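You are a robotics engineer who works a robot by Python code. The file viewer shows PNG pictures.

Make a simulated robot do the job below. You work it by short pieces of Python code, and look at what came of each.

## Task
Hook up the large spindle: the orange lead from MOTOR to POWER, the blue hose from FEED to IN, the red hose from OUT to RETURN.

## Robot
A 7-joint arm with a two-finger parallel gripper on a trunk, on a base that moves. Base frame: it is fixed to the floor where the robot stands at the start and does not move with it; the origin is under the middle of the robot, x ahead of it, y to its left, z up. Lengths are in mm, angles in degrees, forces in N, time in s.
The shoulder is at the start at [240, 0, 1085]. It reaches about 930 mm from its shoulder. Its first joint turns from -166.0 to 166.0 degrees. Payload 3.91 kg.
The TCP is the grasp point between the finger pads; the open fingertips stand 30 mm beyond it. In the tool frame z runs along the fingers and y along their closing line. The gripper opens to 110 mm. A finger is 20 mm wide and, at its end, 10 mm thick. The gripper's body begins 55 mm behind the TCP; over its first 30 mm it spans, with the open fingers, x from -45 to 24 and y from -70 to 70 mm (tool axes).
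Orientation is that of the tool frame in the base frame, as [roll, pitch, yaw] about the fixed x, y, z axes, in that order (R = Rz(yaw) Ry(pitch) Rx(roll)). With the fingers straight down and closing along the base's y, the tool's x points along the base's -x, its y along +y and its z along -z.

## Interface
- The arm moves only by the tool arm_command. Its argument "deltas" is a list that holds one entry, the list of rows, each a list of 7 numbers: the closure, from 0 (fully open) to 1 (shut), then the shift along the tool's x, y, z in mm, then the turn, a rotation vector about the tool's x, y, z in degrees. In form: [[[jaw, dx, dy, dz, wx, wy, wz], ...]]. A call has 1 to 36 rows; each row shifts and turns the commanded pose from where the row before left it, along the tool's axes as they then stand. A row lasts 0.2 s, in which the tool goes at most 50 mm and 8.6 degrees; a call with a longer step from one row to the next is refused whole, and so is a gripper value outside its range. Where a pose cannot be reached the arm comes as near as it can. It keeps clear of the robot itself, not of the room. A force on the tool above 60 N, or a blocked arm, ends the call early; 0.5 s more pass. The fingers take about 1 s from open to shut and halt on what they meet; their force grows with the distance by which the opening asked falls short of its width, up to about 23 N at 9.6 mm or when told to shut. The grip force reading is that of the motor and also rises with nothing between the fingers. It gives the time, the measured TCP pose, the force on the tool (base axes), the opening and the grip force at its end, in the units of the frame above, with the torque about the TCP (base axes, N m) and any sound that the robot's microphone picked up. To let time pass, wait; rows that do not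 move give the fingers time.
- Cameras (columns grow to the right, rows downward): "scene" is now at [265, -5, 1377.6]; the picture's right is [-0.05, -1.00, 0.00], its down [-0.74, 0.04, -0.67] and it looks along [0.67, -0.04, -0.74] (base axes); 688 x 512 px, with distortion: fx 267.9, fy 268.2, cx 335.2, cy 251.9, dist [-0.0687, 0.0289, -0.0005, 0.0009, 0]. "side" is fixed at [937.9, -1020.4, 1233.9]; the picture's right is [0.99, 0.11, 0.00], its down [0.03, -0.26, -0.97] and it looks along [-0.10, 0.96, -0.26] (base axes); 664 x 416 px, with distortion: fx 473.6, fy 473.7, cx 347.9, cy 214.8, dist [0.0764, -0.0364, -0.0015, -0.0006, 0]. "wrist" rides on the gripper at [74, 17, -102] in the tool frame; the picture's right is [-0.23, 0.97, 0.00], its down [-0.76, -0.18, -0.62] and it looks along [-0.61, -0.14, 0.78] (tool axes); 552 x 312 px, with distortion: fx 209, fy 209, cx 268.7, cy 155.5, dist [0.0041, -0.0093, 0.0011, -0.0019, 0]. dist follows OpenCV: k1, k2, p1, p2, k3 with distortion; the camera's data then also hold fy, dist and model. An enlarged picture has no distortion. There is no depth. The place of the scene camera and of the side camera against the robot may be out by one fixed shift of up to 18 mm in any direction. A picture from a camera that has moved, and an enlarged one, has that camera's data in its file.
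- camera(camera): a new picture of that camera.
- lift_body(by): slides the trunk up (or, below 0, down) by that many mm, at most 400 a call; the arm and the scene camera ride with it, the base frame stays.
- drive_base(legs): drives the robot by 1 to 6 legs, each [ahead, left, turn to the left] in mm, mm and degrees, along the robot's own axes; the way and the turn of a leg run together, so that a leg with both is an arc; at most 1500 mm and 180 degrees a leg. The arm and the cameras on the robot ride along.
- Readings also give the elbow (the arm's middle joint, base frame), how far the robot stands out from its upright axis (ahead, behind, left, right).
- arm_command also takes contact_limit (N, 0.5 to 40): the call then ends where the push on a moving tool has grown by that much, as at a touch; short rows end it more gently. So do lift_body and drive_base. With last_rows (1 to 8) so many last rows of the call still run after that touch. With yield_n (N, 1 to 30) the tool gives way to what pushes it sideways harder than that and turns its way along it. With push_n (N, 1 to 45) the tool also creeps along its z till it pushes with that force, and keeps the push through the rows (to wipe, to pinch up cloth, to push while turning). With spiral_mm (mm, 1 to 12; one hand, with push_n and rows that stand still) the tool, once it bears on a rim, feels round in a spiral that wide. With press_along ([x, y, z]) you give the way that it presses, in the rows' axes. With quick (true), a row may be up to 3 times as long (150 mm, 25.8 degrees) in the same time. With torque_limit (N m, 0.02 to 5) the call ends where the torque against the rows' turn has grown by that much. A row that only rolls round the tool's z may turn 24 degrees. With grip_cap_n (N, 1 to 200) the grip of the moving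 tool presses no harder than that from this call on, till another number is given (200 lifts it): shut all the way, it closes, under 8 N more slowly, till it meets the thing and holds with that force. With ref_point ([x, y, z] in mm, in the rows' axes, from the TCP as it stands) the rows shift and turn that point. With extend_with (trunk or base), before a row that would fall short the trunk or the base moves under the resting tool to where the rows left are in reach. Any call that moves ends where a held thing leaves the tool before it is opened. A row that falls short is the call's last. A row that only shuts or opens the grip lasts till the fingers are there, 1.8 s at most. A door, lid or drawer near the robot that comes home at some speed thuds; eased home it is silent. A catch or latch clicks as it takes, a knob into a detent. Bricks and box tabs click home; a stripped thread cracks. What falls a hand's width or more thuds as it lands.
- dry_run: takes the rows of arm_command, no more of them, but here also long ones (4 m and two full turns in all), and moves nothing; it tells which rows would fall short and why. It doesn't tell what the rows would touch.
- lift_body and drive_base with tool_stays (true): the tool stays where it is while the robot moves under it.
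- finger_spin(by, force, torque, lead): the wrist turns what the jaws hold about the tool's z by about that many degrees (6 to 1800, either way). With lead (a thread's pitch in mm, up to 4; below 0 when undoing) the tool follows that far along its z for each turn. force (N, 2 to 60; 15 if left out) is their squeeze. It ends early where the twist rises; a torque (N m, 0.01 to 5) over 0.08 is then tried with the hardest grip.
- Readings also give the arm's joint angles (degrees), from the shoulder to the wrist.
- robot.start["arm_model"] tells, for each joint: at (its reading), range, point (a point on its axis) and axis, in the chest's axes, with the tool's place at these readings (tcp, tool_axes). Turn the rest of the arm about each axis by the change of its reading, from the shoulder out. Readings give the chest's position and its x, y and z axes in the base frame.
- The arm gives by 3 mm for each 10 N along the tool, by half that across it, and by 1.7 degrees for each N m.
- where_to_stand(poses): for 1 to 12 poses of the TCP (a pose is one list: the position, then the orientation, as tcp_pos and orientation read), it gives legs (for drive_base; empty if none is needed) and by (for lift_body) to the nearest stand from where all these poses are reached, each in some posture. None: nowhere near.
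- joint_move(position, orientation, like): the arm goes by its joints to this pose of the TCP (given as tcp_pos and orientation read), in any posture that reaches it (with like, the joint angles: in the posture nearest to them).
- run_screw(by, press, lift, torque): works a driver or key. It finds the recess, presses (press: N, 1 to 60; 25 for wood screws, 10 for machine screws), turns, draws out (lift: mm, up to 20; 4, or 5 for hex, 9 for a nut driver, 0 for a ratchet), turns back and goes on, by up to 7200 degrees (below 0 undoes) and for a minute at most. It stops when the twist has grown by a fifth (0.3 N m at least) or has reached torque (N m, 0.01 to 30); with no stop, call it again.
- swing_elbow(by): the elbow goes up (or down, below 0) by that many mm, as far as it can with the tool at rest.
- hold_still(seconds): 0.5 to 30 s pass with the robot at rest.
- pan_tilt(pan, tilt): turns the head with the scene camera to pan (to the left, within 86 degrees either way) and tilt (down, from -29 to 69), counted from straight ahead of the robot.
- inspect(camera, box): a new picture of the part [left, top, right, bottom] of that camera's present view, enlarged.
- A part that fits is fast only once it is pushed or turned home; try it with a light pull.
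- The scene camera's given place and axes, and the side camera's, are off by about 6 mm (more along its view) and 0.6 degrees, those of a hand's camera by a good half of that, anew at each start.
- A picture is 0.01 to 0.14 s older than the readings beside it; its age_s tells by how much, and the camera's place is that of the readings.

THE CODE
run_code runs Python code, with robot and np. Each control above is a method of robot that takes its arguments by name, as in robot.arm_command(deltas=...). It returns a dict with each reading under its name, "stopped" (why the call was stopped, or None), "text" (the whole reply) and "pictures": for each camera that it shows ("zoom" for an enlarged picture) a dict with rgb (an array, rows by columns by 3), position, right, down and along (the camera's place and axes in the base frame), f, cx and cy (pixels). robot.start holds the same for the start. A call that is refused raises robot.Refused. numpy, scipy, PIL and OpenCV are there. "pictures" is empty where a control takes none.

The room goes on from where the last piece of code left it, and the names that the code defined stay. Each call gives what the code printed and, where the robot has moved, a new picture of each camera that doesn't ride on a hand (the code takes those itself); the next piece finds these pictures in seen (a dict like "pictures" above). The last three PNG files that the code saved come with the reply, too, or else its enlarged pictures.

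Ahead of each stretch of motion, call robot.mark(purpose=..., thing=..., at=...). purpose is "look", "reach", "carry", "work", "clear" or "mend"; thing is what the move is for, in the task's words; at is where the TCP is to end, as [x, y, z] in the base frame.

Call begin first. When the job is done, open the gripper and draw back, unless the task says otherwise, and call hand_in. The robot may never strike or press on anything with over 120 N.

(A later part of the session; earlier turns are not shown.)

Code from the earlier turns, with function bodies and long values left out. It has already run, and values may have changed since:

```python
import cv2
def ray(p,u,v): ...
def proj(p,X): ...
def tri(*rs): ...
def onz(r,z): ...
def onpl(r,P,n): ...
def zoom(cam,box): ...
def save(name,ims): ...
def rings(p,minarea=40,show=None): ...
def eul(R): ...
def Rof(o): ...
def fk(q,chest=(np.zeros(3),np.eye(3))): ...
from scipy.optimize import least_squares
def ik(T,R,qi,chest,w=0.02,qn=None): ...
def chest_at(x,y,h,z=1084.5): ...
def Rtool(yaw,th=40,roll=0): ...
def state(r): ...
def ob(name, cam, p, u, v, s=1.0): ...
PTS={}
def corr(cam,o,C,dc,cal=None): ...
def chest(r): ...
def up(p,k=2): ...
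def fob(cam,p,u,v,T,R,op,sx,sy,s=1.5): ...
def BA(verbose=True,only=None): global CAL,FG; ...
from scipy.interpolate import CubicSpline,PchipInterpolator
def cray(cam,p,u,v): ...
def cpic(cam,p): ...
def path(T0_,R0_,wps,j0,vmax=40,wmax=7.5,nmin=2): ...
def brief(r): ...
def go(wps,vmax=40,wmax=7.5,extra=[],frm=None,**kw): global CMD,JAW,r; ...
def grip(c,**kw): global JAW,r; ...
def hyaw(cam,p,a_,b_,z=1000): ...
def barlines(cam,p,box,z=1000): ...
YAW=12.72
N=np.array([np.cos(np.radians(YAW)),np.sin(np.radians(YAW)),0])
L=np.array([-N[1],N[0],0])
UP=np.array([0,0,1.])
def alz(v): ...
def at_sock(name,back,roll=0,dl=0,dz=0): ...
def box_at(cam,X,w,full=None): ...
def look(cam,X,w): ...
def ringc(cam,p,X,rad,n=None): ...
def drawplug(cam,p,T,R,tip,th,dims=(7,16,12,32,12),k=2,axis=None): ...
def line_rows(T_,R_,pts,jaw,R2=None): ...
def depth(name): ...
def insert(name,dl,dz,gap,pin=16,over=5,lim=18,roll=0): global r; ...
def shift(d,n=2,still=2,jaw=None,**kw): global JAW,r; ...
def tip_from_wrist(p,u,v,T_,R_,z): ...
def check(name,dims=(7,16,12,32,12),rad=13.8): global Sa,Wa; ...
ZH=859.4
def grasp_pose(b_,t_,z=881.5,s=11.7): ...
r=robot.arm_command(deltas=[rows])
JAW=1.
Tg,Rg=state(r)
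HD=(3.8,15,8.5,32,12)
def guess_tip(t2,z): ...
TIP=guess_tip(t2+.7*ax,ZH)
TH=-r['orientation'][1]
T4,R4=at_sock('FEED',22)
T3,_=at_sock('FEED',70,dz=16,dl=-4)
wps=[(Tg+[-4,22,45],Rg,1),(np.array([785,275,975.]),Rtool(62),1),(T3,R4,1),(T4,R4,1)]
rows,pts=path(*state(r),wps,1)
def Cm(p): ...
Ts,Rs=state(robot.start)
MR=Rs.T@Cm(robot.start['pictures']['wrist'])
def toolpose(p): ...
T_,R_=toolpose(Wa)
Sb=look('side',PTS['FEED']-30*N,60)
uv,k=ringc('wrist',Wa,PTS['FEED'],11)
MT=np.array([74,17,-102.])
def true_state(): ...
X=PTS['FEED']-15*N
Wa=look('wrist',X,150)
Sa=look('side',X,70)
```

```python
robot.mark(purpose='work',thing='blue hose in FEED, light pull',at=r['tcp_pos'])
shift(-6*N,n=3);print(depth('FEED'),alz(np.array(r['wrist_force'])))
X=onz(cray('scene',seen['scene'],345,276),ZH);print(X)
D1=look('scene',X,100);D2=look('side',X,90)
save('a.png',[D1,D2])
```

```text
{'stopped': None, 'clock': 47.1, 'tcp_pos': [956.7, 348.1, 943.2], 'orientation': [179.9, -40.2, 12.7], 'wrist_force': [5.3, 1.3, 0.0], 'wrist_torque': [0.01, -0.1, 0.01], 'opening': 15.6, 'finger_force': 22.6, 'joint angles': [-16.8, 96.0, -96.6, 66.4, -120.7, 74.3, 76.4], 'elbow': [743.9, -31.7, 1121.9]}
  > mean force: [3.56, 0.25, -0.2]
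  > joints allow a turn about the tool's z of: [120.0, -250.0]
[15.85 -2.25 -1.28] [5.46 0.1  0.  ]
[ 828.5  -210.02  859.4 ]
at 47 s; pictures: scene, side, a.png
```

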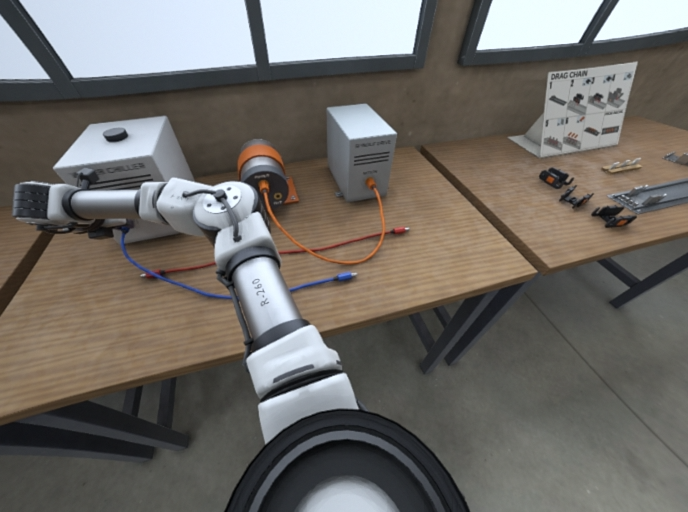

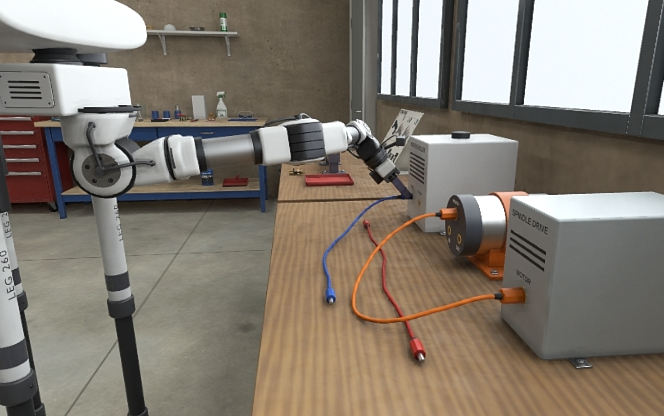

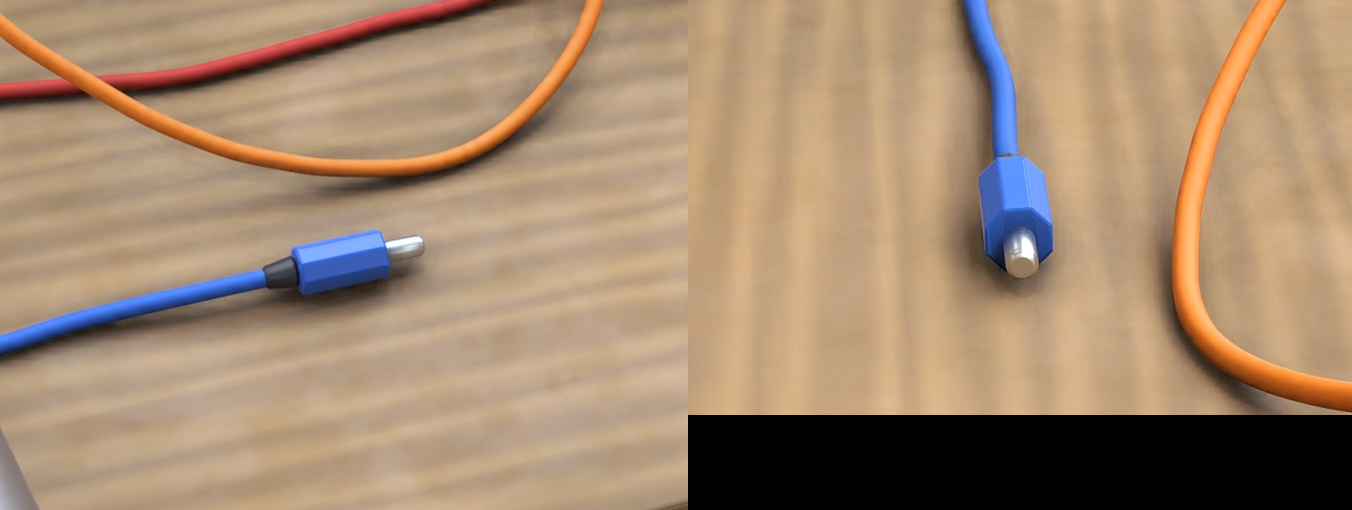

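```python
E1=zoom('scene',[245,165,405,284]);E2=zoom('side',[330,195,540,335])
def cmask(p,col):
    hsv=cv2.cvtColor(p['rgb'],cv2.COLOR_RGB2HSV).astype(int);h,s,v=hsv[...,0],hsv[...,1],hsv[...,2]
    if col=='o': return (h>=8)&(h<=17)&(s>160)&(v>130)
    if col=='b': return (h>=100)&(h<=122)&(s>110)
    if col=='r': return ((h<=4)|(h>=172))&(s>120)
from scipy.ndimage import distance_transform_edt,map_coordinates,gaussian_filter
def trace(views,col,init,n=24,length=600):
    DT=[]
    for cam,p in views:
        m=cmask(p,col);d=distance_transform_edt(~m)-distance_transform_edt(m)+6;DT.append((cpic(cam,p),gaussian_filter(np.maximum(d,0),1)))
    init=np.array(init,float);s=np.r_[0,np.cumsum(np.linalg.norm(np.diff(init,axis=0),axis=1))]
    X0=CubicSpline(s,init)(np.linspace(0,s[-1],n))
    def f(x):
        X=np.vstack([X0[0],x.reshape(-1,3),X0[-1]]);res=[]
        for cp,d in DT:
            uv=np.array([proj(cp,k) for k in X[1:-1]]);res+=list(map_coordinates(d,[uv[:,1],uv[:,0]],order=1,mode='nearest')/3)
        dl=np.linalg.norm(np.diff(X,axis=0),axis=1);res+=list((dl-dl.mean())/2)+list(np.ravel(np.diff(X,2,axis=0))/8)
        return res
    s=least_squares(f,X0[1:-1].ravel(),loss='soft_l1',diff_step=1e-4,max_nfev=60)
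    return np.vstack([X0[0],s.x.reshape(-1,3),X0[-1]])
P0=PTS['POWER']*[1,1,0]
def W(a_,l_,z): return P0+a_*N+l_*L+z*UP
OC=trace([('scene',E1),('side',E2)],'o',[W(-44,0,967),W(-130,-15,935),W(-215,-90,875),W(-240,-180,856),W(-190,-280,875),W(-110,-308,905),W(-44,-311,920)])
print(np.array([alz(x-P0) for x in OC]).round(0),np.linalg.norm(np.diff(OC,axis=0),axis=1).sum())
ims=[]
for cam,p in (('scene',E1),('side',E2)):
    im=p['rgb'].copy()
    for x in OC: cv2.circle(im,tuple(proj(cpic(cam,p),x).astype(int)),2,(0,255,0),-1)
    ims.append(im)
save('a.png',ims)
t_,e=tri(cray('scene',D1,422,244),cray('side',D2,1021-688,266));b_=onz(cray('scene',D1,265,277),ZH);print(t_,e,b_,np.linalg.norm(t_-b_),alz(b_-P0))
```

```text
[[ -44.    0.  967.]
 [ -70.    0.  964.]
 [ -95.   -2.  955.]
 [-118.   -8.  944.]
 [-139.  -17.  933.]
 [-159.  -29.  922.]
 [-177.  -43.  910.]
 [-192.  -61.  897.]
 [-206.  -80.  886.]
 [-218. -100.  875.]
 [-228. -122.  867.]
 [-236. -146.  861.]
 [-244. -171.  858.]
 [-244. -198.  854.]
 [-236. -223.  855.]
 [-224. -246.  859.]
 [-208. -266.  866.]
 [-188. -282.  875.]
 [-166. -292.  884.]
 [-142. -298.  893.]
 [-118. -302.  901.]
 [ -94. -307.  910.]
 [ -69. -309.  917.]
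 [ -44. -311.  920.]] 601.0141415975953
[ 832.89 -238.58  859.11] [0.1, 0.1] [ 821.44 -181.36  859.4 ] 58.34961579544242 [-281.16 -117.27  859.4 ]
at 47 s; pictures: a.png
```

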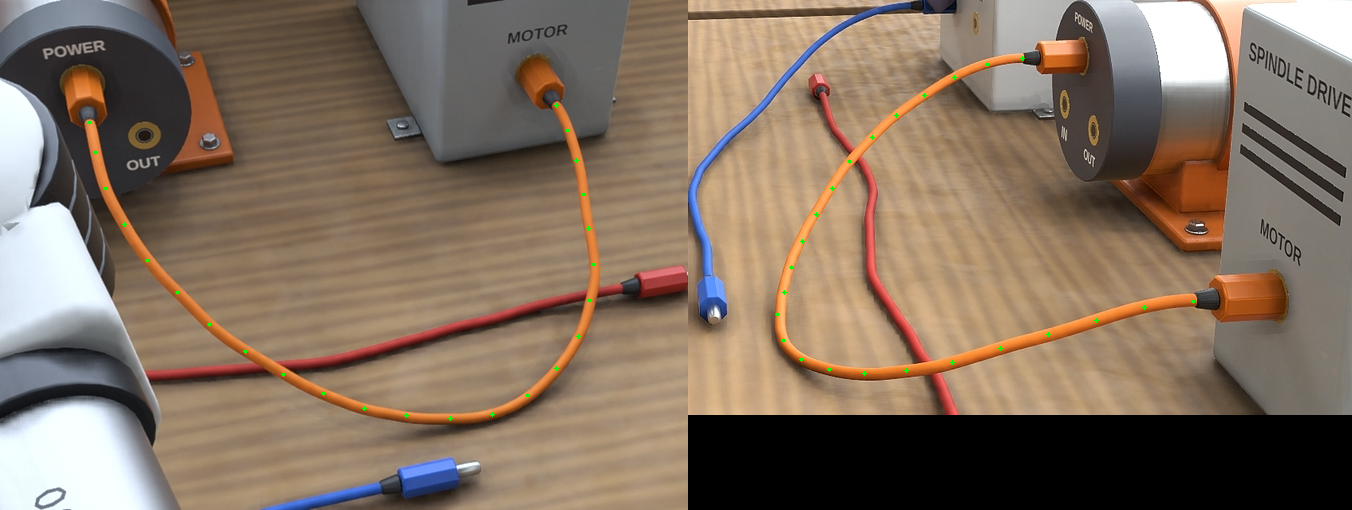

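```python
def dense(C,n=150):
    s=np.r_[0,np.cumsum(np.linalg.norm(np.diff(C,axis=0),axis=1))];return CubicSpline(s,C)(np.linspace(0,s[-1],n))
def boxd(P,lo,hi):
    d=np.maximum(np.maximum(np.array(lo)-P,P-np.array(hi)),0);return np.linalg.norm(d,axis=1)
def plugpts(name,rad): 
    return [(PTS[name]-s*N,rad) for s in np.arange(2,33,3)]+[(PTS[name]-s*N,6) for s in (35,39,43)]
OBST={'orange':[(x,3.5) for x in dense(OC)],'oplug':plugpts('POWER',13)+plugpts('MOTOR',13)}
def clear(T_,R_,op,keys=None):
    out={}
    bx={'f+':([-10,op/2,5],[10,op/2+11,30]),'f-':([-10,-op/2-11,5],[10,-op/2,30]),'F+':([-12,op/2,-55],[12,op/2+15,5]),'F-':([-12,-op/2-15,-55],[12,-op/2,5]),
        'body':([-24,-60,-110],[24,60,-55]),'box':([-47,-22,-108],[-20,22,-55]),'wr':([-38,-38,-240],[38,38,-105]),'cam':([55,0,-135],[100,35,-95])}
    for k,v in OBST.items():
        if keys and k not in keys: continue
        P=(np.array([x for x,_ in v])-T_)@R_;rad=np.array([x for _,x in v])
        ds={n:(boxd(P,*b_)-rad).min() for n,b_ in bx.items()};n=min(ds,key=ds.get);out[k]=(n,round(float(ds[n]),1))
    cs=np.array([[x,y,z] for lo,hi in bx.values() for x in (lo[0],hi[0]) for y in (lo[1],hi[1]) for z in (lo[2],hi[2])])
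    out['tab']=round(float((cs@R_.T+T_)[:,2].min()-850.3),1)
    return out
for name,rolls in (('IN',(0,-15,-25,-35,-45)),('OUT',(0,15,25,35,45,55))):
    for ro in rolls:
        print(name,ro,[clear(*at_sock(name,b,ro),op) for b,op in ((-15,16),(-15,30),(22,16),(60,16))])
T,R,yaw,ax=grasp_pose(b_,t_);print(yaw,clear(T,R,39))
```

```text
IN 0 [{'orange': ('F+', 6.2), 'oplug': ('F+', -2.5), 'tab': 64.6}, {'orange': ('F+', -0.8), 'oplug': ('F+', -8.2), 'tab': 64.6}, {'orange': ('F+', 6.3), 'oplug': ('F+', 19.7), 'tab': 64.6}, {'orange': ('F+', 8.8), 'oplug': ('f+', 50.6), 'tab': 64.6}]
IN -15 [{'orange': ('F+', 16.7), 'oplug': ('F+', 7.6), 'tab': 59.7}, {'orange': ('F+', 9.7), 'oplug': ('F+', 0.6), 'tab': 57.9}, {'orange': ('F+', 15.5), 'oplug': ('F+', 21.1), 'tab': 59.7}, {'orange': ('F+', 15.9), 'oplug': ('f+', 48.5), 'tab': 59.7}]
IN -25 [{'orange': ('F+', 22.4), 'oplug': ('F+', 13.3), 'tab': 56.9}, {'orange': ('F+', 15.5), 'oplug': ('F+', 6.3), 'tab': 53.9}, {'orange': ('F+', 19.8), 'oplug': ('F+', 24.0), 'tab': 56.9}, {'orange': ('F+', 20.1), 'oplug': ('f+', 47.5), 'tab': 56.9}]
IN -35 [{'orange': ('F+', 26.8), 'oplug': ('F+', 17.4), 'tab': 54.5}, {'orange': ('F+', 19.8), 'oplug': ('F+', 10.4), 'tab': 50.4}, {'orange': ('F+', 23.3), 'oplug': ('f+', 25.4), 'tab': 54.5}, {'orange': ('F+', 23.1), 'oplug': ('f+', 47.2), 'tab': 54.5}]
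IN -45 [{'orange': ('F+', 29.6), 'oplug': ('F+', 20.5), 'tab': 52.6}, {'orange': ('F+', 22.7), 'oplug': ('F+', 13.7), 'tab': 47.6}, {'orange': ('F+', 26.0), 'oplug': ('f+', 25.8), 'tab': 52.6}, {'orange': ('f+', 25.0), 'oplug': ('f+', 47.4), 'tab': 52.6}]
OUT 0 [{'orange': ('box', 4.3), 'oplug': ('F-', -3.8), 'tab': 64.4}, {'orange': ('F-', -2.1), 'oplug': ('F-', -9.0), 'tab': 64.4}, {'orange': ('F-', 3.2), 'oplug': ('F-', 19.1), 'tab': 64.4}, {'orange': ('F-', -3.5), 'oplug': ('f-', 50.2), 'tab': 64.4}]
OUT 15 [{'orange': ('box', 14.9), 'oplug': ('F-', 6.3), 'tab': 59.9}, {'orange': ('F-', 8.4), 'oplug': ('F-', -0.7), 'tab': 58.1}, {'orange': ('F-', 12.0), 'oplug': ('F-', 20.0), 'tab': 59.9}, {'orange': ('F-', 1.6), 'oplug': ('f-', 47.8), 'tab': 59.9}]
OUT 25 [{'orange': ('F-', 21.2), 'oplug': ('F-', 11.9), 'tab': 57.2}, {'orange': ('F-', 14.2), 'oplug': ('F-', 4.9), 'tab': 54.3}, {'orange': ('F-', 17.0), 'oplug': ('F-', 22.9), 'tab': 57.2}, {'orange': ('F-', 5.2), 'oplug': ('f-', 46.7), 'tab': 57.2}]
OUT 35 [{'orange': ('F-', 25.5), 'oplug': ('F-', 16.1), 'tab': 55.0}, {'orange': ('F-', 18.5), 'oplug': ('F-', 9.1), 'tab': 51.0}, {'orange': ('F-', 21.1), 'oplug': ('f-', 24.2), 'tab': 55.0}, {'orange': ('F-', 8.6), 'oplug': ('f-', 46.2), 'tab': 55.0}]
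OUT 45 [{'orange': ('F-', 28.4), 'oplug': ('F-', 19.2), 'tab': 53.3}, {'orange': ('F-', 21.5), 'oplug': ('F-', 12.4), 'tab': 48.3}, {'orange': ('F-', 24.3), 'oplug': ('f-', 24.6), 'tab': 53.3}, {'orange': ('F-', 12.6), 'oplug': ('f-', 46.4), 'tab': 53.3}]
OUT 55 [{'orange': ('F-', 31.2), 'oplug': ('F-', 22.2), 'tab': 50.6}, {'orange': ('F-', 24.8), 'oplug': ('F-', 15.9), 'tab': 46.3}, {'orange': ('F-', 27.6), 'oplug': ('f-', 25.8), 'tab': 50.6}, {'orange': ('F-', 17.0), 'oplug': ('f-', 47.3), 'tab': 50.6}]
-78.68393576541428 {'orange': ('f-', 9.1), 'oplug': ('body', 175.9), 'tab': 1.8}
at 47 s; pictures: none, as the robot has not moved
```

```python
Tc,Rc=state(r)
wps=[(Tc-50*Rc[:,2],Rc,.64),(np.array([835,110,1020.]),Rtool(-32),.64),(T-70*R[:,2],R,.64)]
rows,pts=path(Tc,Rc,wps+[(T,R,.64)],.64);print(robot.dry_run(deltas=[rows])['text'])
print([clear(p_,R_,39)['orange'][1] for p_,R_ in pts])
robot.mark(purpose='clear',thing='blue hose in FEED',at=list(wps[0][0]))
grip(.66)
robot.mark(purpose='reach',thing='blue hose, other plug',at=list(T))
go(wps)
Wa=look('wrist',(b_+t_)/2,130);Sa=look('scene',PTS['FEED']-15*N,105)
save('a.png',up(Wa));save('b.png',Sa)
```

```text
every row is in reach
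[308.3, 312.0, 313.3, 302.9, 273.0, 240.2, 208.9, 182.4, 162.2, 144.8, 119.9, 94.7, 75.7, 61.6, 51.0, 41.1, 24.4, 13.3, 9.1]
{'stopped': None, 'clock': 48.5, 'tcp_pos': [956.7, 348.2, 943.1], 'orientation': [179.8, -40.2, 12.7], 'wrist_force': [0.5, -0.3, 0.9], 'wrist_torque': [0.0, -0.01, -0.01], 'opening': 37.7, 'finger_force': 0.1, 'joint angles': [-16.9, 96.0, -96.7, 66.3, -120.7, 74.2, 76.4], 'elbow': [744.0, -30.2, 1119.2]}
  > mean force: [0.22, -0.4, 0.49]
  > joints allow a turn about the tool's z of: [120.0, -250.0]
{'stopped': None, 'clock': 52.3, 'tcp_pos': [814.4, -148.5, 935.7], 'orientation': [179.5, -39.8, -78.3], 'wrist_force': [0.9, 1.3, 0.6], 'wrist_torque': [-0.01, -0.03, -0.01], 'opening': 38.7, 'finger_force': 0.1, 'joint angles': [38.0, 111.4, -101.1, 122.7, -90.9, 107.0, 158.9], 'elbow': [696.8, -349.0, 1212.8]}
  > joints allow a turn about the tool's z of: [10.0, -330.0]
rows 17 err [-0.51  0.22  0.58] [0.12 0.42 0.06]
at 52 s; pictures: scene, side, a.png, b.png
```

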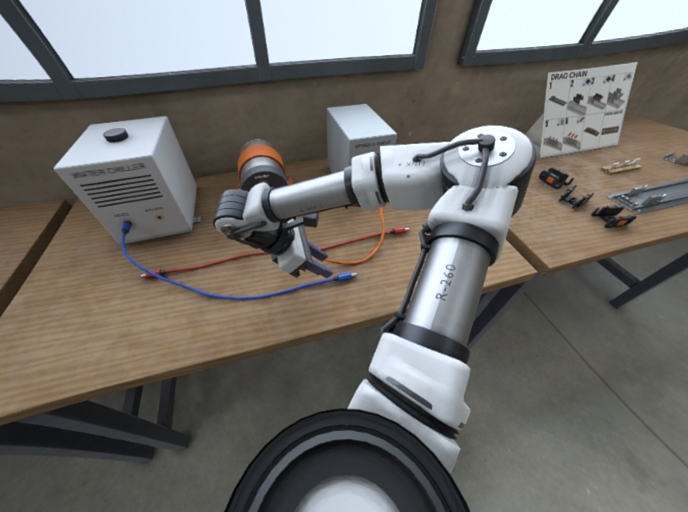

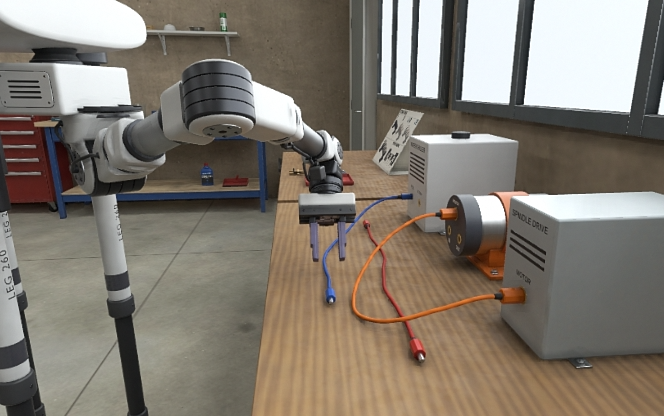

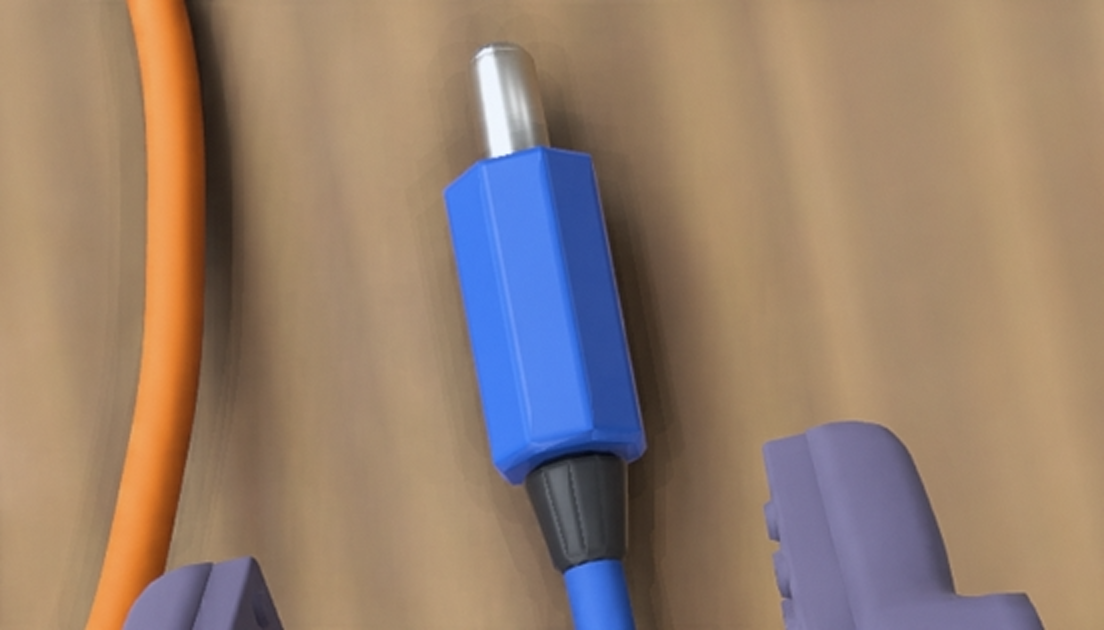

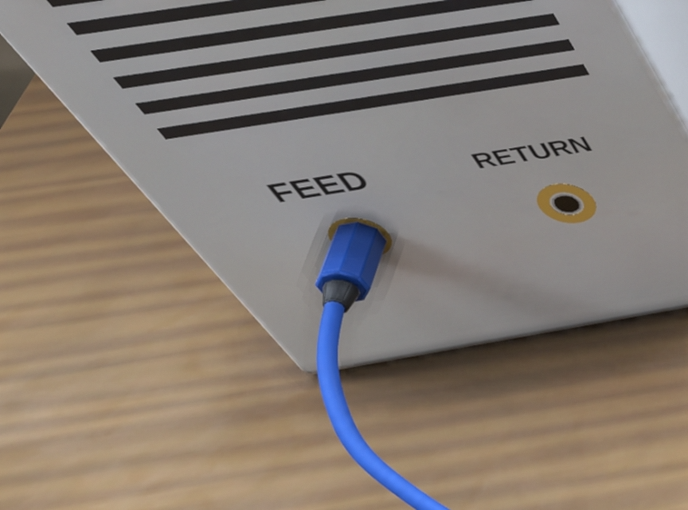

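```python
b2=onz(cray('wrist',Wa,592/2-.25,567/2-.25),ZH);t2=onz(cray('wrist',Wa,500/2-.25,54/2-.25),ZH)
print(b2,t2,np.linalg.norm(t2-b2),b_,t_,true_state()[0])
T,R,yaw,ax=grasp_pose(b2,t2,z=882.3,s=11);T=T-.4*R[:,1];print(T,yaw)
go([(T-25*R[:,2],R,.66),(T,R,.66)],vmax=25,frm=true_state())
print(true_state()[0]-T)
W8=zoom('wrist',[190,65,370,167]);save('a.png',up(W8))
```

```text
[ 822.33 -182.03  859.4 ] [ 833.98 -239.88  859.4 ] 59.01494888634212 [ 821.44 -181.36  859.4 ] [ 832.89 -238.58  859.11] [ 816.26 -149.25  936.26]
[ 824.9  -192.73  882.3 ] -78.61929929404353
{'stopped': None, 'clock': 53.9, 'tcp_pos': [823.4, -192.6, 879.8], 'orientation': [-179.8, -40.0, -78.9], 'wrist_force': [-0.4, -1.0, 0.2], 'wrist_torque': [-0.01, -0.01, -0.04], 'opening': 37.9, 'finger_force': 0.1, 'joint angles': [41.9, 108.1, -108.6, 123.5, -100.1, 101.8, 157.6], 'elbow': [687.1, -371.9, 1185.2]}
  > joints allow a turn about the tool's z of: [10.0, -330.0]
rows 5 err [-1.5   0.13 -2.5 ] [ 0.03 -0.15 -0.15]
[-1.31 -0.06 -1.25]
at 54 s; pictures: scene, side, a.png
```

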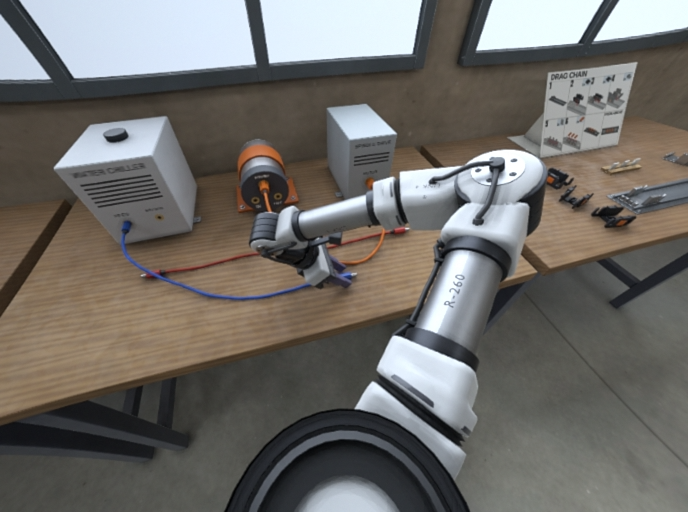

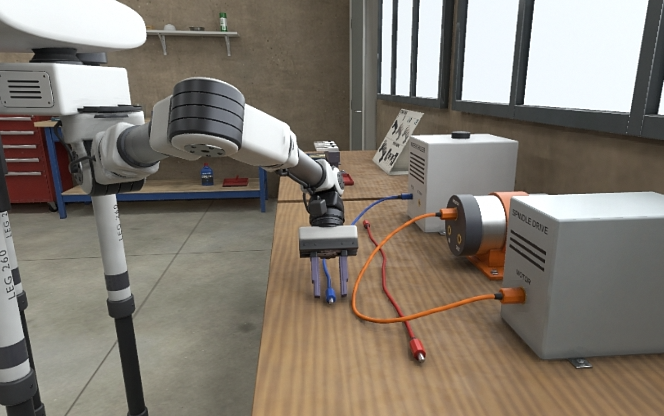

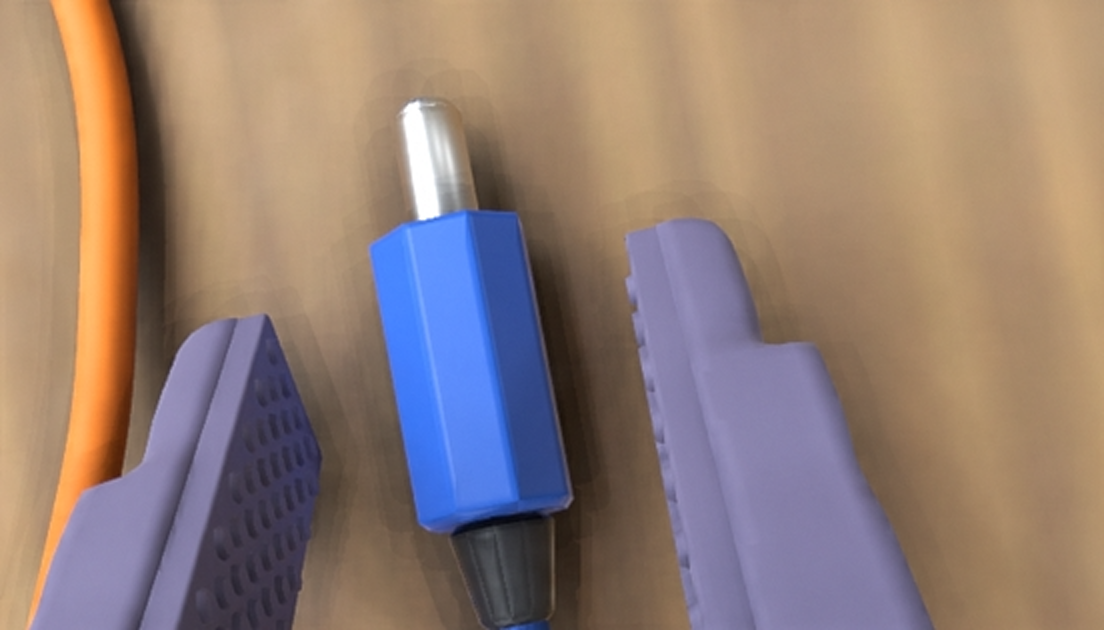

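```python
grip(1.)
W9d=zoom('wrist',[190,65,370,167]);Tg,Rg=toolpose(W9d)
TIP=guess_tip(t2+.5*ax,ZH);TIP[1]=0;TH=-eul(Rg)[1];print(TIP,TH)
HD=(3.9,15,8.7,32,12)
save('a.png',drawplug('wrist',W9d,Tg,Rg,TIP,TH,HD))
RO=-30
T4,R4=at_sock('IN',22,RO);T3,_=at_sock('IN',65,RO,dz=8,dl=10)
wps=[(Tg+25*L+45*UP-5*N,Rg,1),(W(-240,30,985),Rtool(-32,40,-14),1),(T3,R4,1),(T4,R4,1)]
rows,pts=path(Tg,Rg,wps,1)
print(robot.dry_run(deltas=[rows])['text'])
OP=np.array([x for x,_ in OBST['orange']])
for p_,R_ in pts: print(alz(p_-P0).round(0),clear(p_,R_,16),np.linalg.norm(OP-(p_+R_@TIP),axis=1).min().round(0))
```

```text
{'stopped': None, 'clock': 54.9, 'tcp_pos': [823.5, -192.6, 879.9], 'orientation': [-179.7, -40.0, -78.9], 'wrist_force': [0.4, 0.7, 0.2], 'wrist_torque': [-0.03, 0.01, 0.0], 'opening': 15.6, 'finger_force': 23.1, 'joint angles': [41.9, 108.1, -108.6, 123.5, -100.1, 101.8, 157.6], 'elbow': [687.1, -371.9, 1185.2]}
  > mean force: [-0.19, 0.06, 0.29]
  > joints allow a turn about the tool's z of: [10.0, -330.0]
[23.32  0.   47.98] 40.00439928621277
every row is in reach
[-284. -123.  894.] {'orange': ('f-', 26.8), 'oplug': ('body', 176.1), 'tab': 13.8} 43.0
[-287. -107.  923.] {'orange': ('f-', 44.4), 'oplug': ('body', 178.7), 'tab': 42.8} 63.0
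[-282.  -87.  939.] {'orange': ('f-', 53.1), 'oplug': ('body', 178.7), 'tab': 59.3} 72.0
[-276.  -63.  954.] {'orange': ('f-', 60.0), 'oplug': ('body', 175.0), 'tab': 72.8} 76.0
[-268.  -39.  965.] {'orange': ('f-', 66.6), 'oplug': ('body', 170.1), 'tab': 84.1} 77.0
[-260.  -15.  975.] {'orange': ('f-', 69.9), 'oplug': ('body', 170.5), 'tab': 92.7} 76.0
[-252.    6.  981.] {'orange': ('f-', 73.6), 'oplug': ('f-', 174.9), 'tab': 98.5} 72.0
[-244.   23.  984.] {'orange': ('f-', 78.2), 'oplug': ('f-', 166.5), 'tab': 101.4} 70.0
[-236.   35.  985.] {'orange': ('f-', 80.7), 'oplug': ('f-', 160.0), 'tab': 101.1} 67.0
[-224.   44.  982.] {'orange': ('f-', 78.5), 'oplug': ('f-', 150.1), 'tab': 97.8} 61.0
[-207.   51.  976.] {'orange': ('f+', 68.5), 'oplug': ('f-', 136.9), 'tab': 92.1} 53.0
[-185.   56.  969.] {'orange': ('f+', 54.1), 'oplug': ('f+', 120.4), 'tab': 84.8} 46.0
[-161.   58.  961.] {'orange': ('f+', 40.3), 'oplug': ('f+', 95.9), 'tab': 76.7} 44.0
[-135.   57.  954.] {'orange': ('f+', 30.5), 'oplug': ('f+', 70.1), 'tab': 68.5} 48.0
[-107.   52.  946.] {'orange': ('F+', 27.4), 'oplug': ('f+', 46.4), 'tab': 61.2} 55.0
[-81.  46. 942.] {'orange': ('F+', 21.6), 'oplug': ('f+', 29.9), 'tab': 56.5} 57.0
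[-71.  43. 940.] {'orange': ('F+', 21.0), 'oplug': ('f+', 25.3), 'tab': 54.7} 60.0
at 55 s; pictures: scene, side, a.png
```

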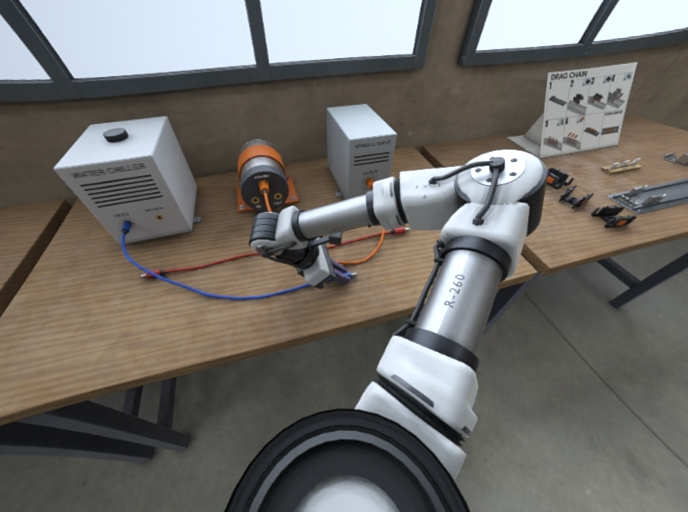

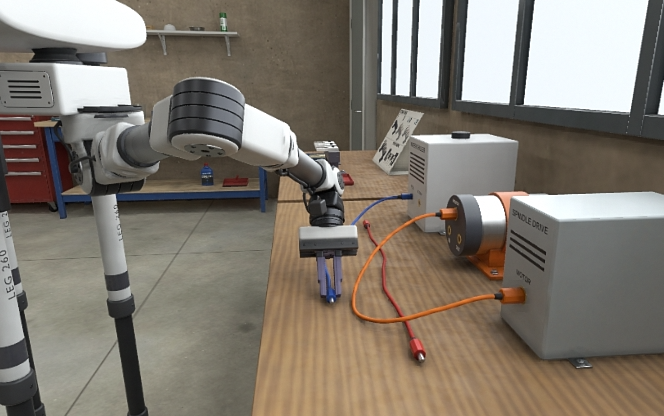

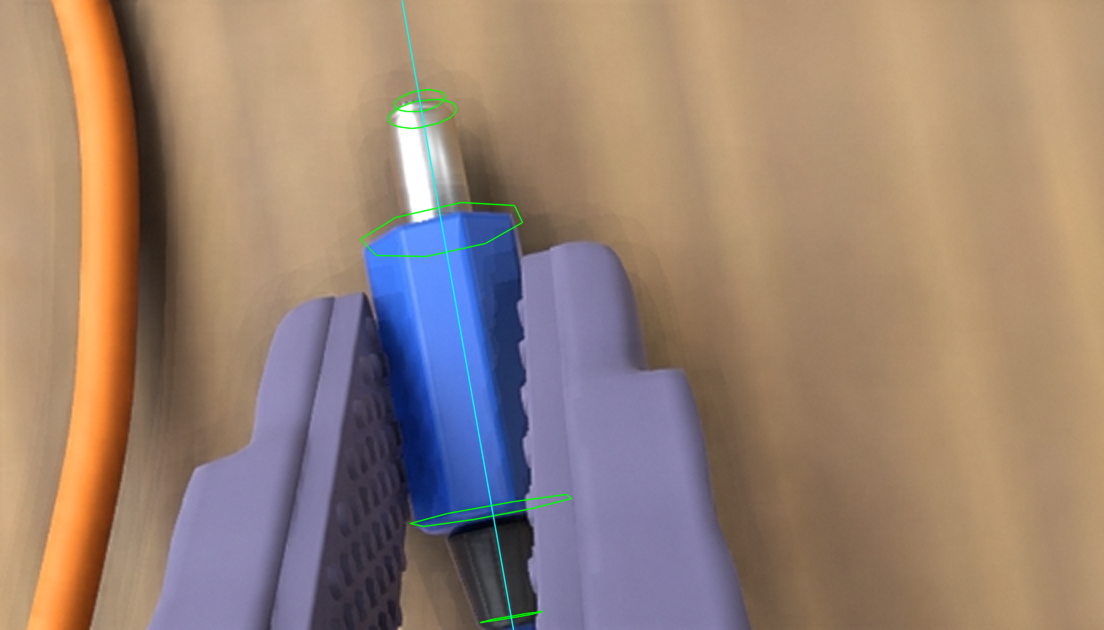

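```python
TIP=TIP-1.0*np.array([np.cos(np.radians(TH)),0,np.sin(np.radians(TH))])
T4,R4=at_sock('IN',22,RO,dz=-.8);T3,_=at_sock('IN',65,RO,dz=8,dl=10)
wps=[(Tg+25*L+45*UP-5*N,Rg,1),(W(-240,30,980),Rtool(-32,40,-14),1),(T3,R4,1),(T4,R4,1)]
robot.mark(purpose='carry',thing='blue hose to IN',at=list(at_sock('IN',-15,RO)[0]))
go(wps,frm=(Tg,Rg))
def check(name,dims,rad=11,sw=70):
    global Wa,Sa,Tt,Rt_
    X=PTS[name]-14*N
    Wa=look('wrist',X,170);Sa=look('side',X-12*N,sw);Tt,Rt_=toolpose(Wa)
    print('tip-socket',alz(Tt+Rt_@TIP-PTS[name]))
    for cam,p in (('wrist',Wa),('side',Sa)):
        try: print(cam,ringc(cam,p,PTS[name],rad))
        except Exception as e: print(cam,e)
    save('a.png',drawplug('wrist',Wa,Tt,Rt_,TIP,TH,dims));save('b.png',drawplug('side',Sa,Tt,Rt_,TIP,TH,dims))
check('IN',HD)
```

```text
{'stopped': None, 'clock': 58.7, 'tcp_pos': [990.5, 23.8, 942.1], 'orientation': [142.9, -33.6, 35.9], 'wrist_force': [0.2, 0.0, -0.9], 'wrist_torque': [-0.02, 0.01, 0.01], 'opening': 15.5, 'finger_force': 22.7, 'joint angles': [20.7, 107.1, -105.2, 104.6, -124.9, 83.0, 66.1], 'elbow': [747.5, -260.8, 1182.9]}
  > joints allow a turn about the tool's z of: [140.0, -240.0]
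rows 17 err [-1.7   2.22  2.89] [-0.2   0.14  0.36]
tip-socket [-22.21   2.75   1.1 ]
wrist (array([262.83, 100.45]), array([-0.12, -1.44, 10.94]))
side (array([448.06, 207.76]), array([-0.77,  0.04, 10.97]))
at 59 s; pictures: scene, side, a.png, b.png
```

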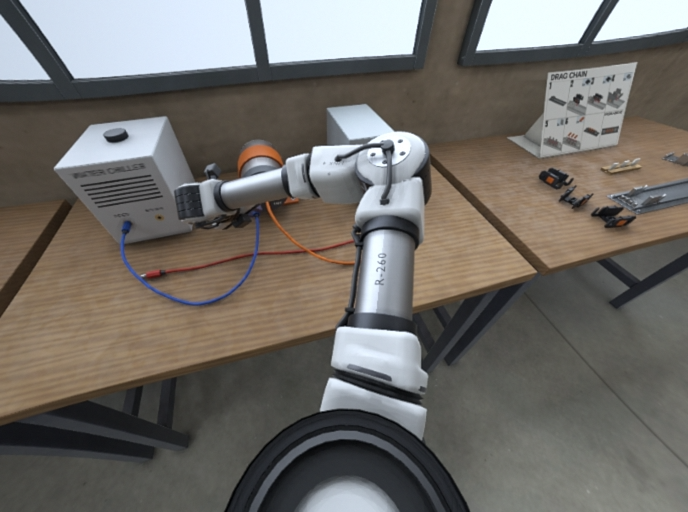

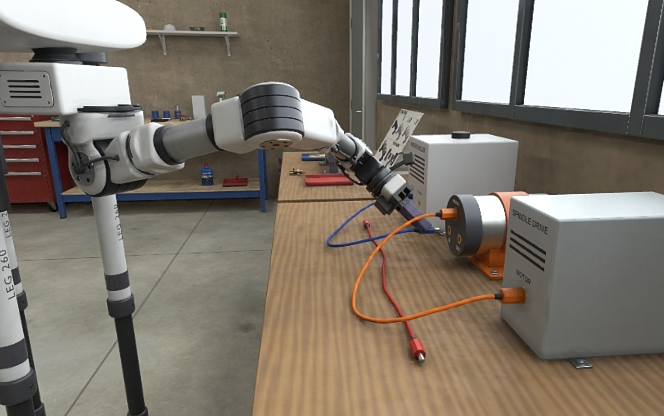

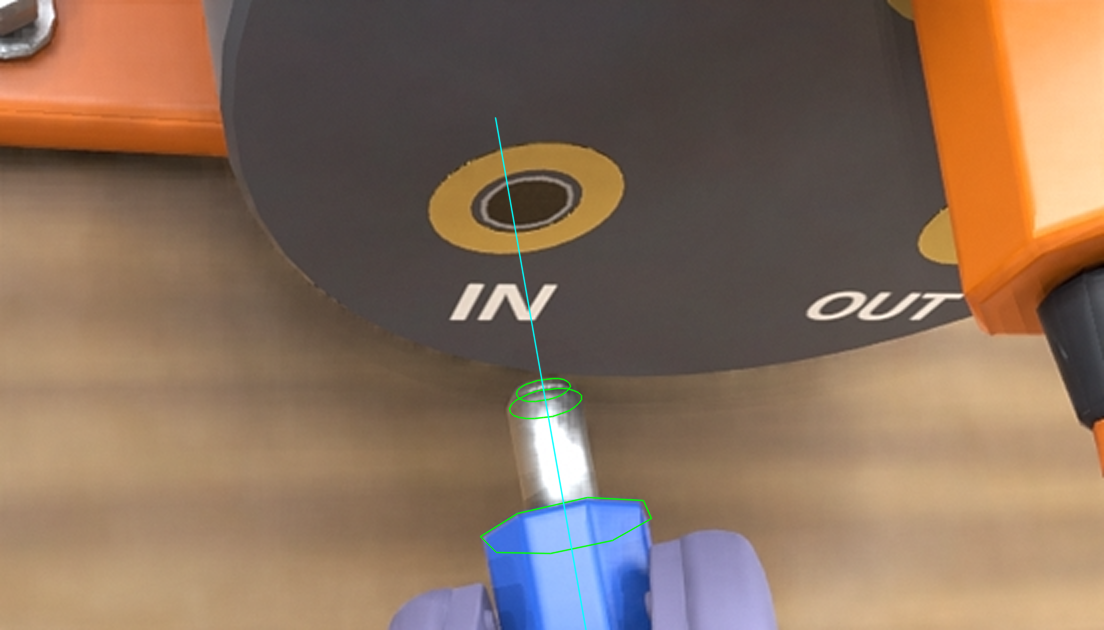

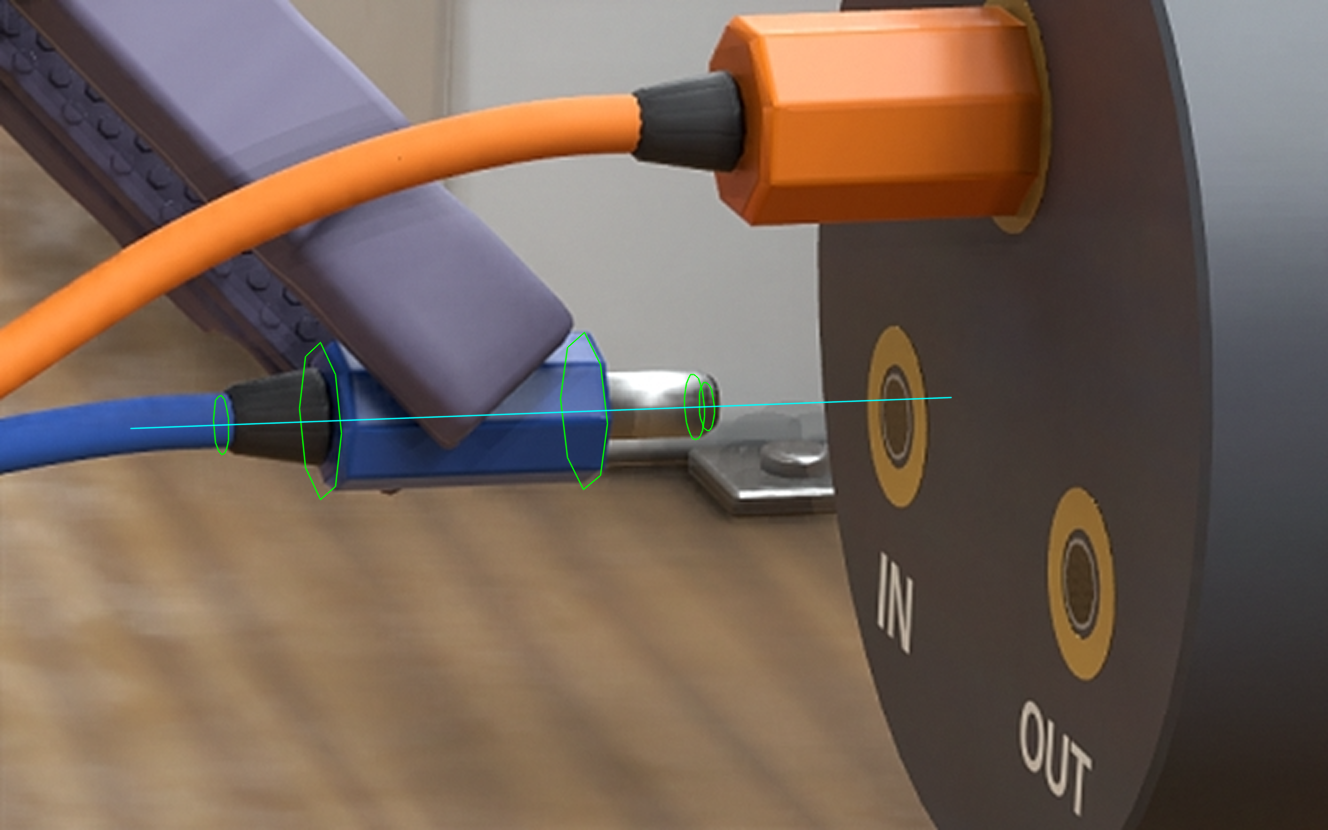

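```python
def solve_off(name,rad=11,offw=(0,0),offs=(0,0)):
    # offs: real pin minus drawn pin, px of the 2x pictures
    X=Tt+Rt_@TIP;cons=[]
    for cam,p,off in (('wrist',Wa,offw),('side',Sa,offs)):
        uv,_=ringc(cam,p,PTS[name],rad);o,d=ray(cpic(cam,p),*(uv-np.array(off)/2));n=np.cross(d,N);n/=np.linalg.norm(n)
        cons.append(([n@L,n@UP],n@(o-X)))
    return np.linalg.solve([c_[0] for c_ in cons],[c_[1] for c_ in cons])
dl,dz=solve_off('IN',offs=(0,-2));print(dl,dz)
def insert(name,dl,dz,gap,pin=15,over=6,lim=18,roll=0):
    global r
    T_,R_=Tt,Rt_;Rt=Rtool(YAW,TH,roll);base=T_+R_@TIP-Rt@TIP+dl*L+dz*UP
    ss=[5,10]+list(np.linspace(14,gap+pin+over,9))
    pts=[base+s*N-(dl*L+dz*UP)*max(0,1-s/10) for s in ss]
    r=robot.arm_command(deltas=[line_rows(T_,R_,pts,JAW,Rt)],contact_limit=lim);brief(r)
    T_,R_=true_state();print('tip-socket',alz(T_+R_@TIP-PTS[name]),'F',alz(np.array(r['wrist_force'])))
robot.mark(purpose='work',thing='blue hose into IN',at=list(at_sock('IN',-15,RO)[0]))
insert('IN',dl,dz,22.2,roll=RO)
X=PTS['IN']-15*N
Wa=look('wrist',X,150);Sa=look('side',X,70)
save('a.png',[Wa,Sa])
```

```text
-2.4825112302392136 -1.6381765247956384
{'stopped': "stopped in row 11: the force on the tool changed by as much as was asked; the commanded pose now lies on the row's line, as far along as the tool got", 'clock': 61.8, 'tcp_pos': [1028.6, 30.2, 939.3], 'orientation': [143.2, -33.7, 35.0], 'wrist_force': [-3.6, -0.6, 5.8], 'wrist_torque': [-0.01, -0.06, -0.04], 'opening': 15.5, 'finger_force': 22.9, 'joint angles': [18.1, 105.3, -105.9, 96.5, -125.0, 80.3, 62.2], 'elbow': [749.4, -249.1, 1172.7]}
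  > joints allow a turn about the tool's z of: [140.0, -240.0]
  > heard: snap
  > stopped in row 11: the force on the tool changed by as much as was asked; the commanded pose now lies on the row's line, as far along as the tool got
tip-socket [16.36 -0.49 -0.09] F [-3.64  0.21  5.8 ]
at 62 s; pictures: scene, side, a.png
```

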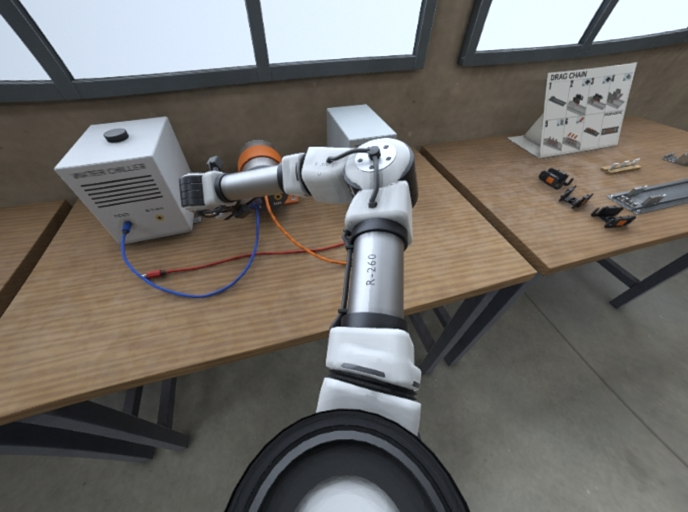

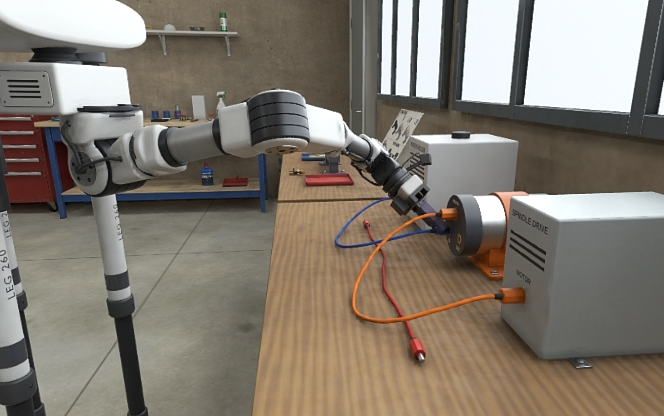

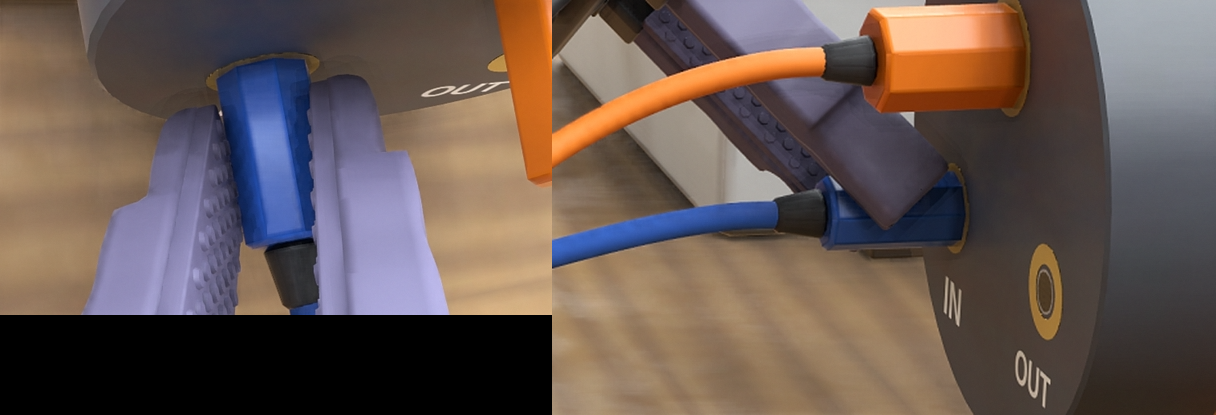

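```python
robot.mark(purpose='work',thing='blue hose in IN, light pull',at=r['tcp_pos'])
shift(-3.5*N+1.3*UP,n=2);T_,R_=true_state();print(alz(T_+R_@TIP-PTS['IN']),alz(np.array(r['wrist_force'])))
D1=look('scene',PTS['rLb']+[0,25,0],100);D2=look('side',PTS['rLb'],70)
E1=zoom('scene',[105,185,285,319]);E2=zoom('side',[320,175,470,269])
BC=trace([('scene',E1),('side',E2)],'b',[W(-44,371,921),W(-130,365,895),W(-215,310,862),W(-250,210,855),W(-215,90,862),W(-130,42,895),W(-44,32,921)])
print(np.array([alz(x-P0) for x in BC]).round(0),np.linalg.norm(np.diff(BC,axis=0),axis=1).sum())
ims=[]
for cam,p in (('scene',E1),('side',E2)):
    im=p['rgb'].copy()
    for x in BC: cv2.circle(im,tuple(proj(cpic(cam,p),x).astype(int)),2,(0,255,0),-1)
    ims.append(im)
save('a.png',[D1,D2]);save('b.png',ims)
```

```text
{'stopped': None, 'clock': 62.6, 'tcp_pos': [1028.3, 30.0, 938.9], 'orientation': [142.9, -34.3, 35.6], 'wrist_force': [7.2, 2.5, 3.7], 'wrist_torque': [0.06, -0.26, 0.07], 'opening': 15.5, 'finger_force': 22.9, 'joint angles': [18.4, 105.4, -105.9, 97.1, -125.8, 80.1, 62.8], 'elbow': [756.6, -249.3, 1172.5]}
  > mean force: [6.09, 2.05, 3.41]
  > joints allow a turn about the tool's z of: [140.0, -240.0]
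[16.49 -0.29  1.2 ] [7.57 0.85 3.7 ]
[[ -44.  371.  921.]
 [ -70.  370.  918.]
 [ -95.  367.  913.]
 [-119.  360.  905.]
 [-140.  349.  897.]
 [-159.  334.  889.]
 [-176.  317.  881.]
 [-192.  299.  873.]
 [-206.  278.  867.]
 [-217.  256.  861.]
 [-228.  233.  857.]
 [-237.  209.  855.]
 [-242.  184.  855.]
 [-242.  158.  857.]
 [-236.  133.  860.]
 [-226.  109.  865.]
 [-212.   88.  872.]
 [-194.   70.  879.]
 [-173.   57.  888.]
 [-150.   47.  897.]
 [-124.   40.  903.]
 [ -98.   36.  911.]
 [ -71.   33.  917.]
 [ -44.   32.  921.]] 601.8965449111288
at 63 s; pictures: scene, side, a.png, b.png
```

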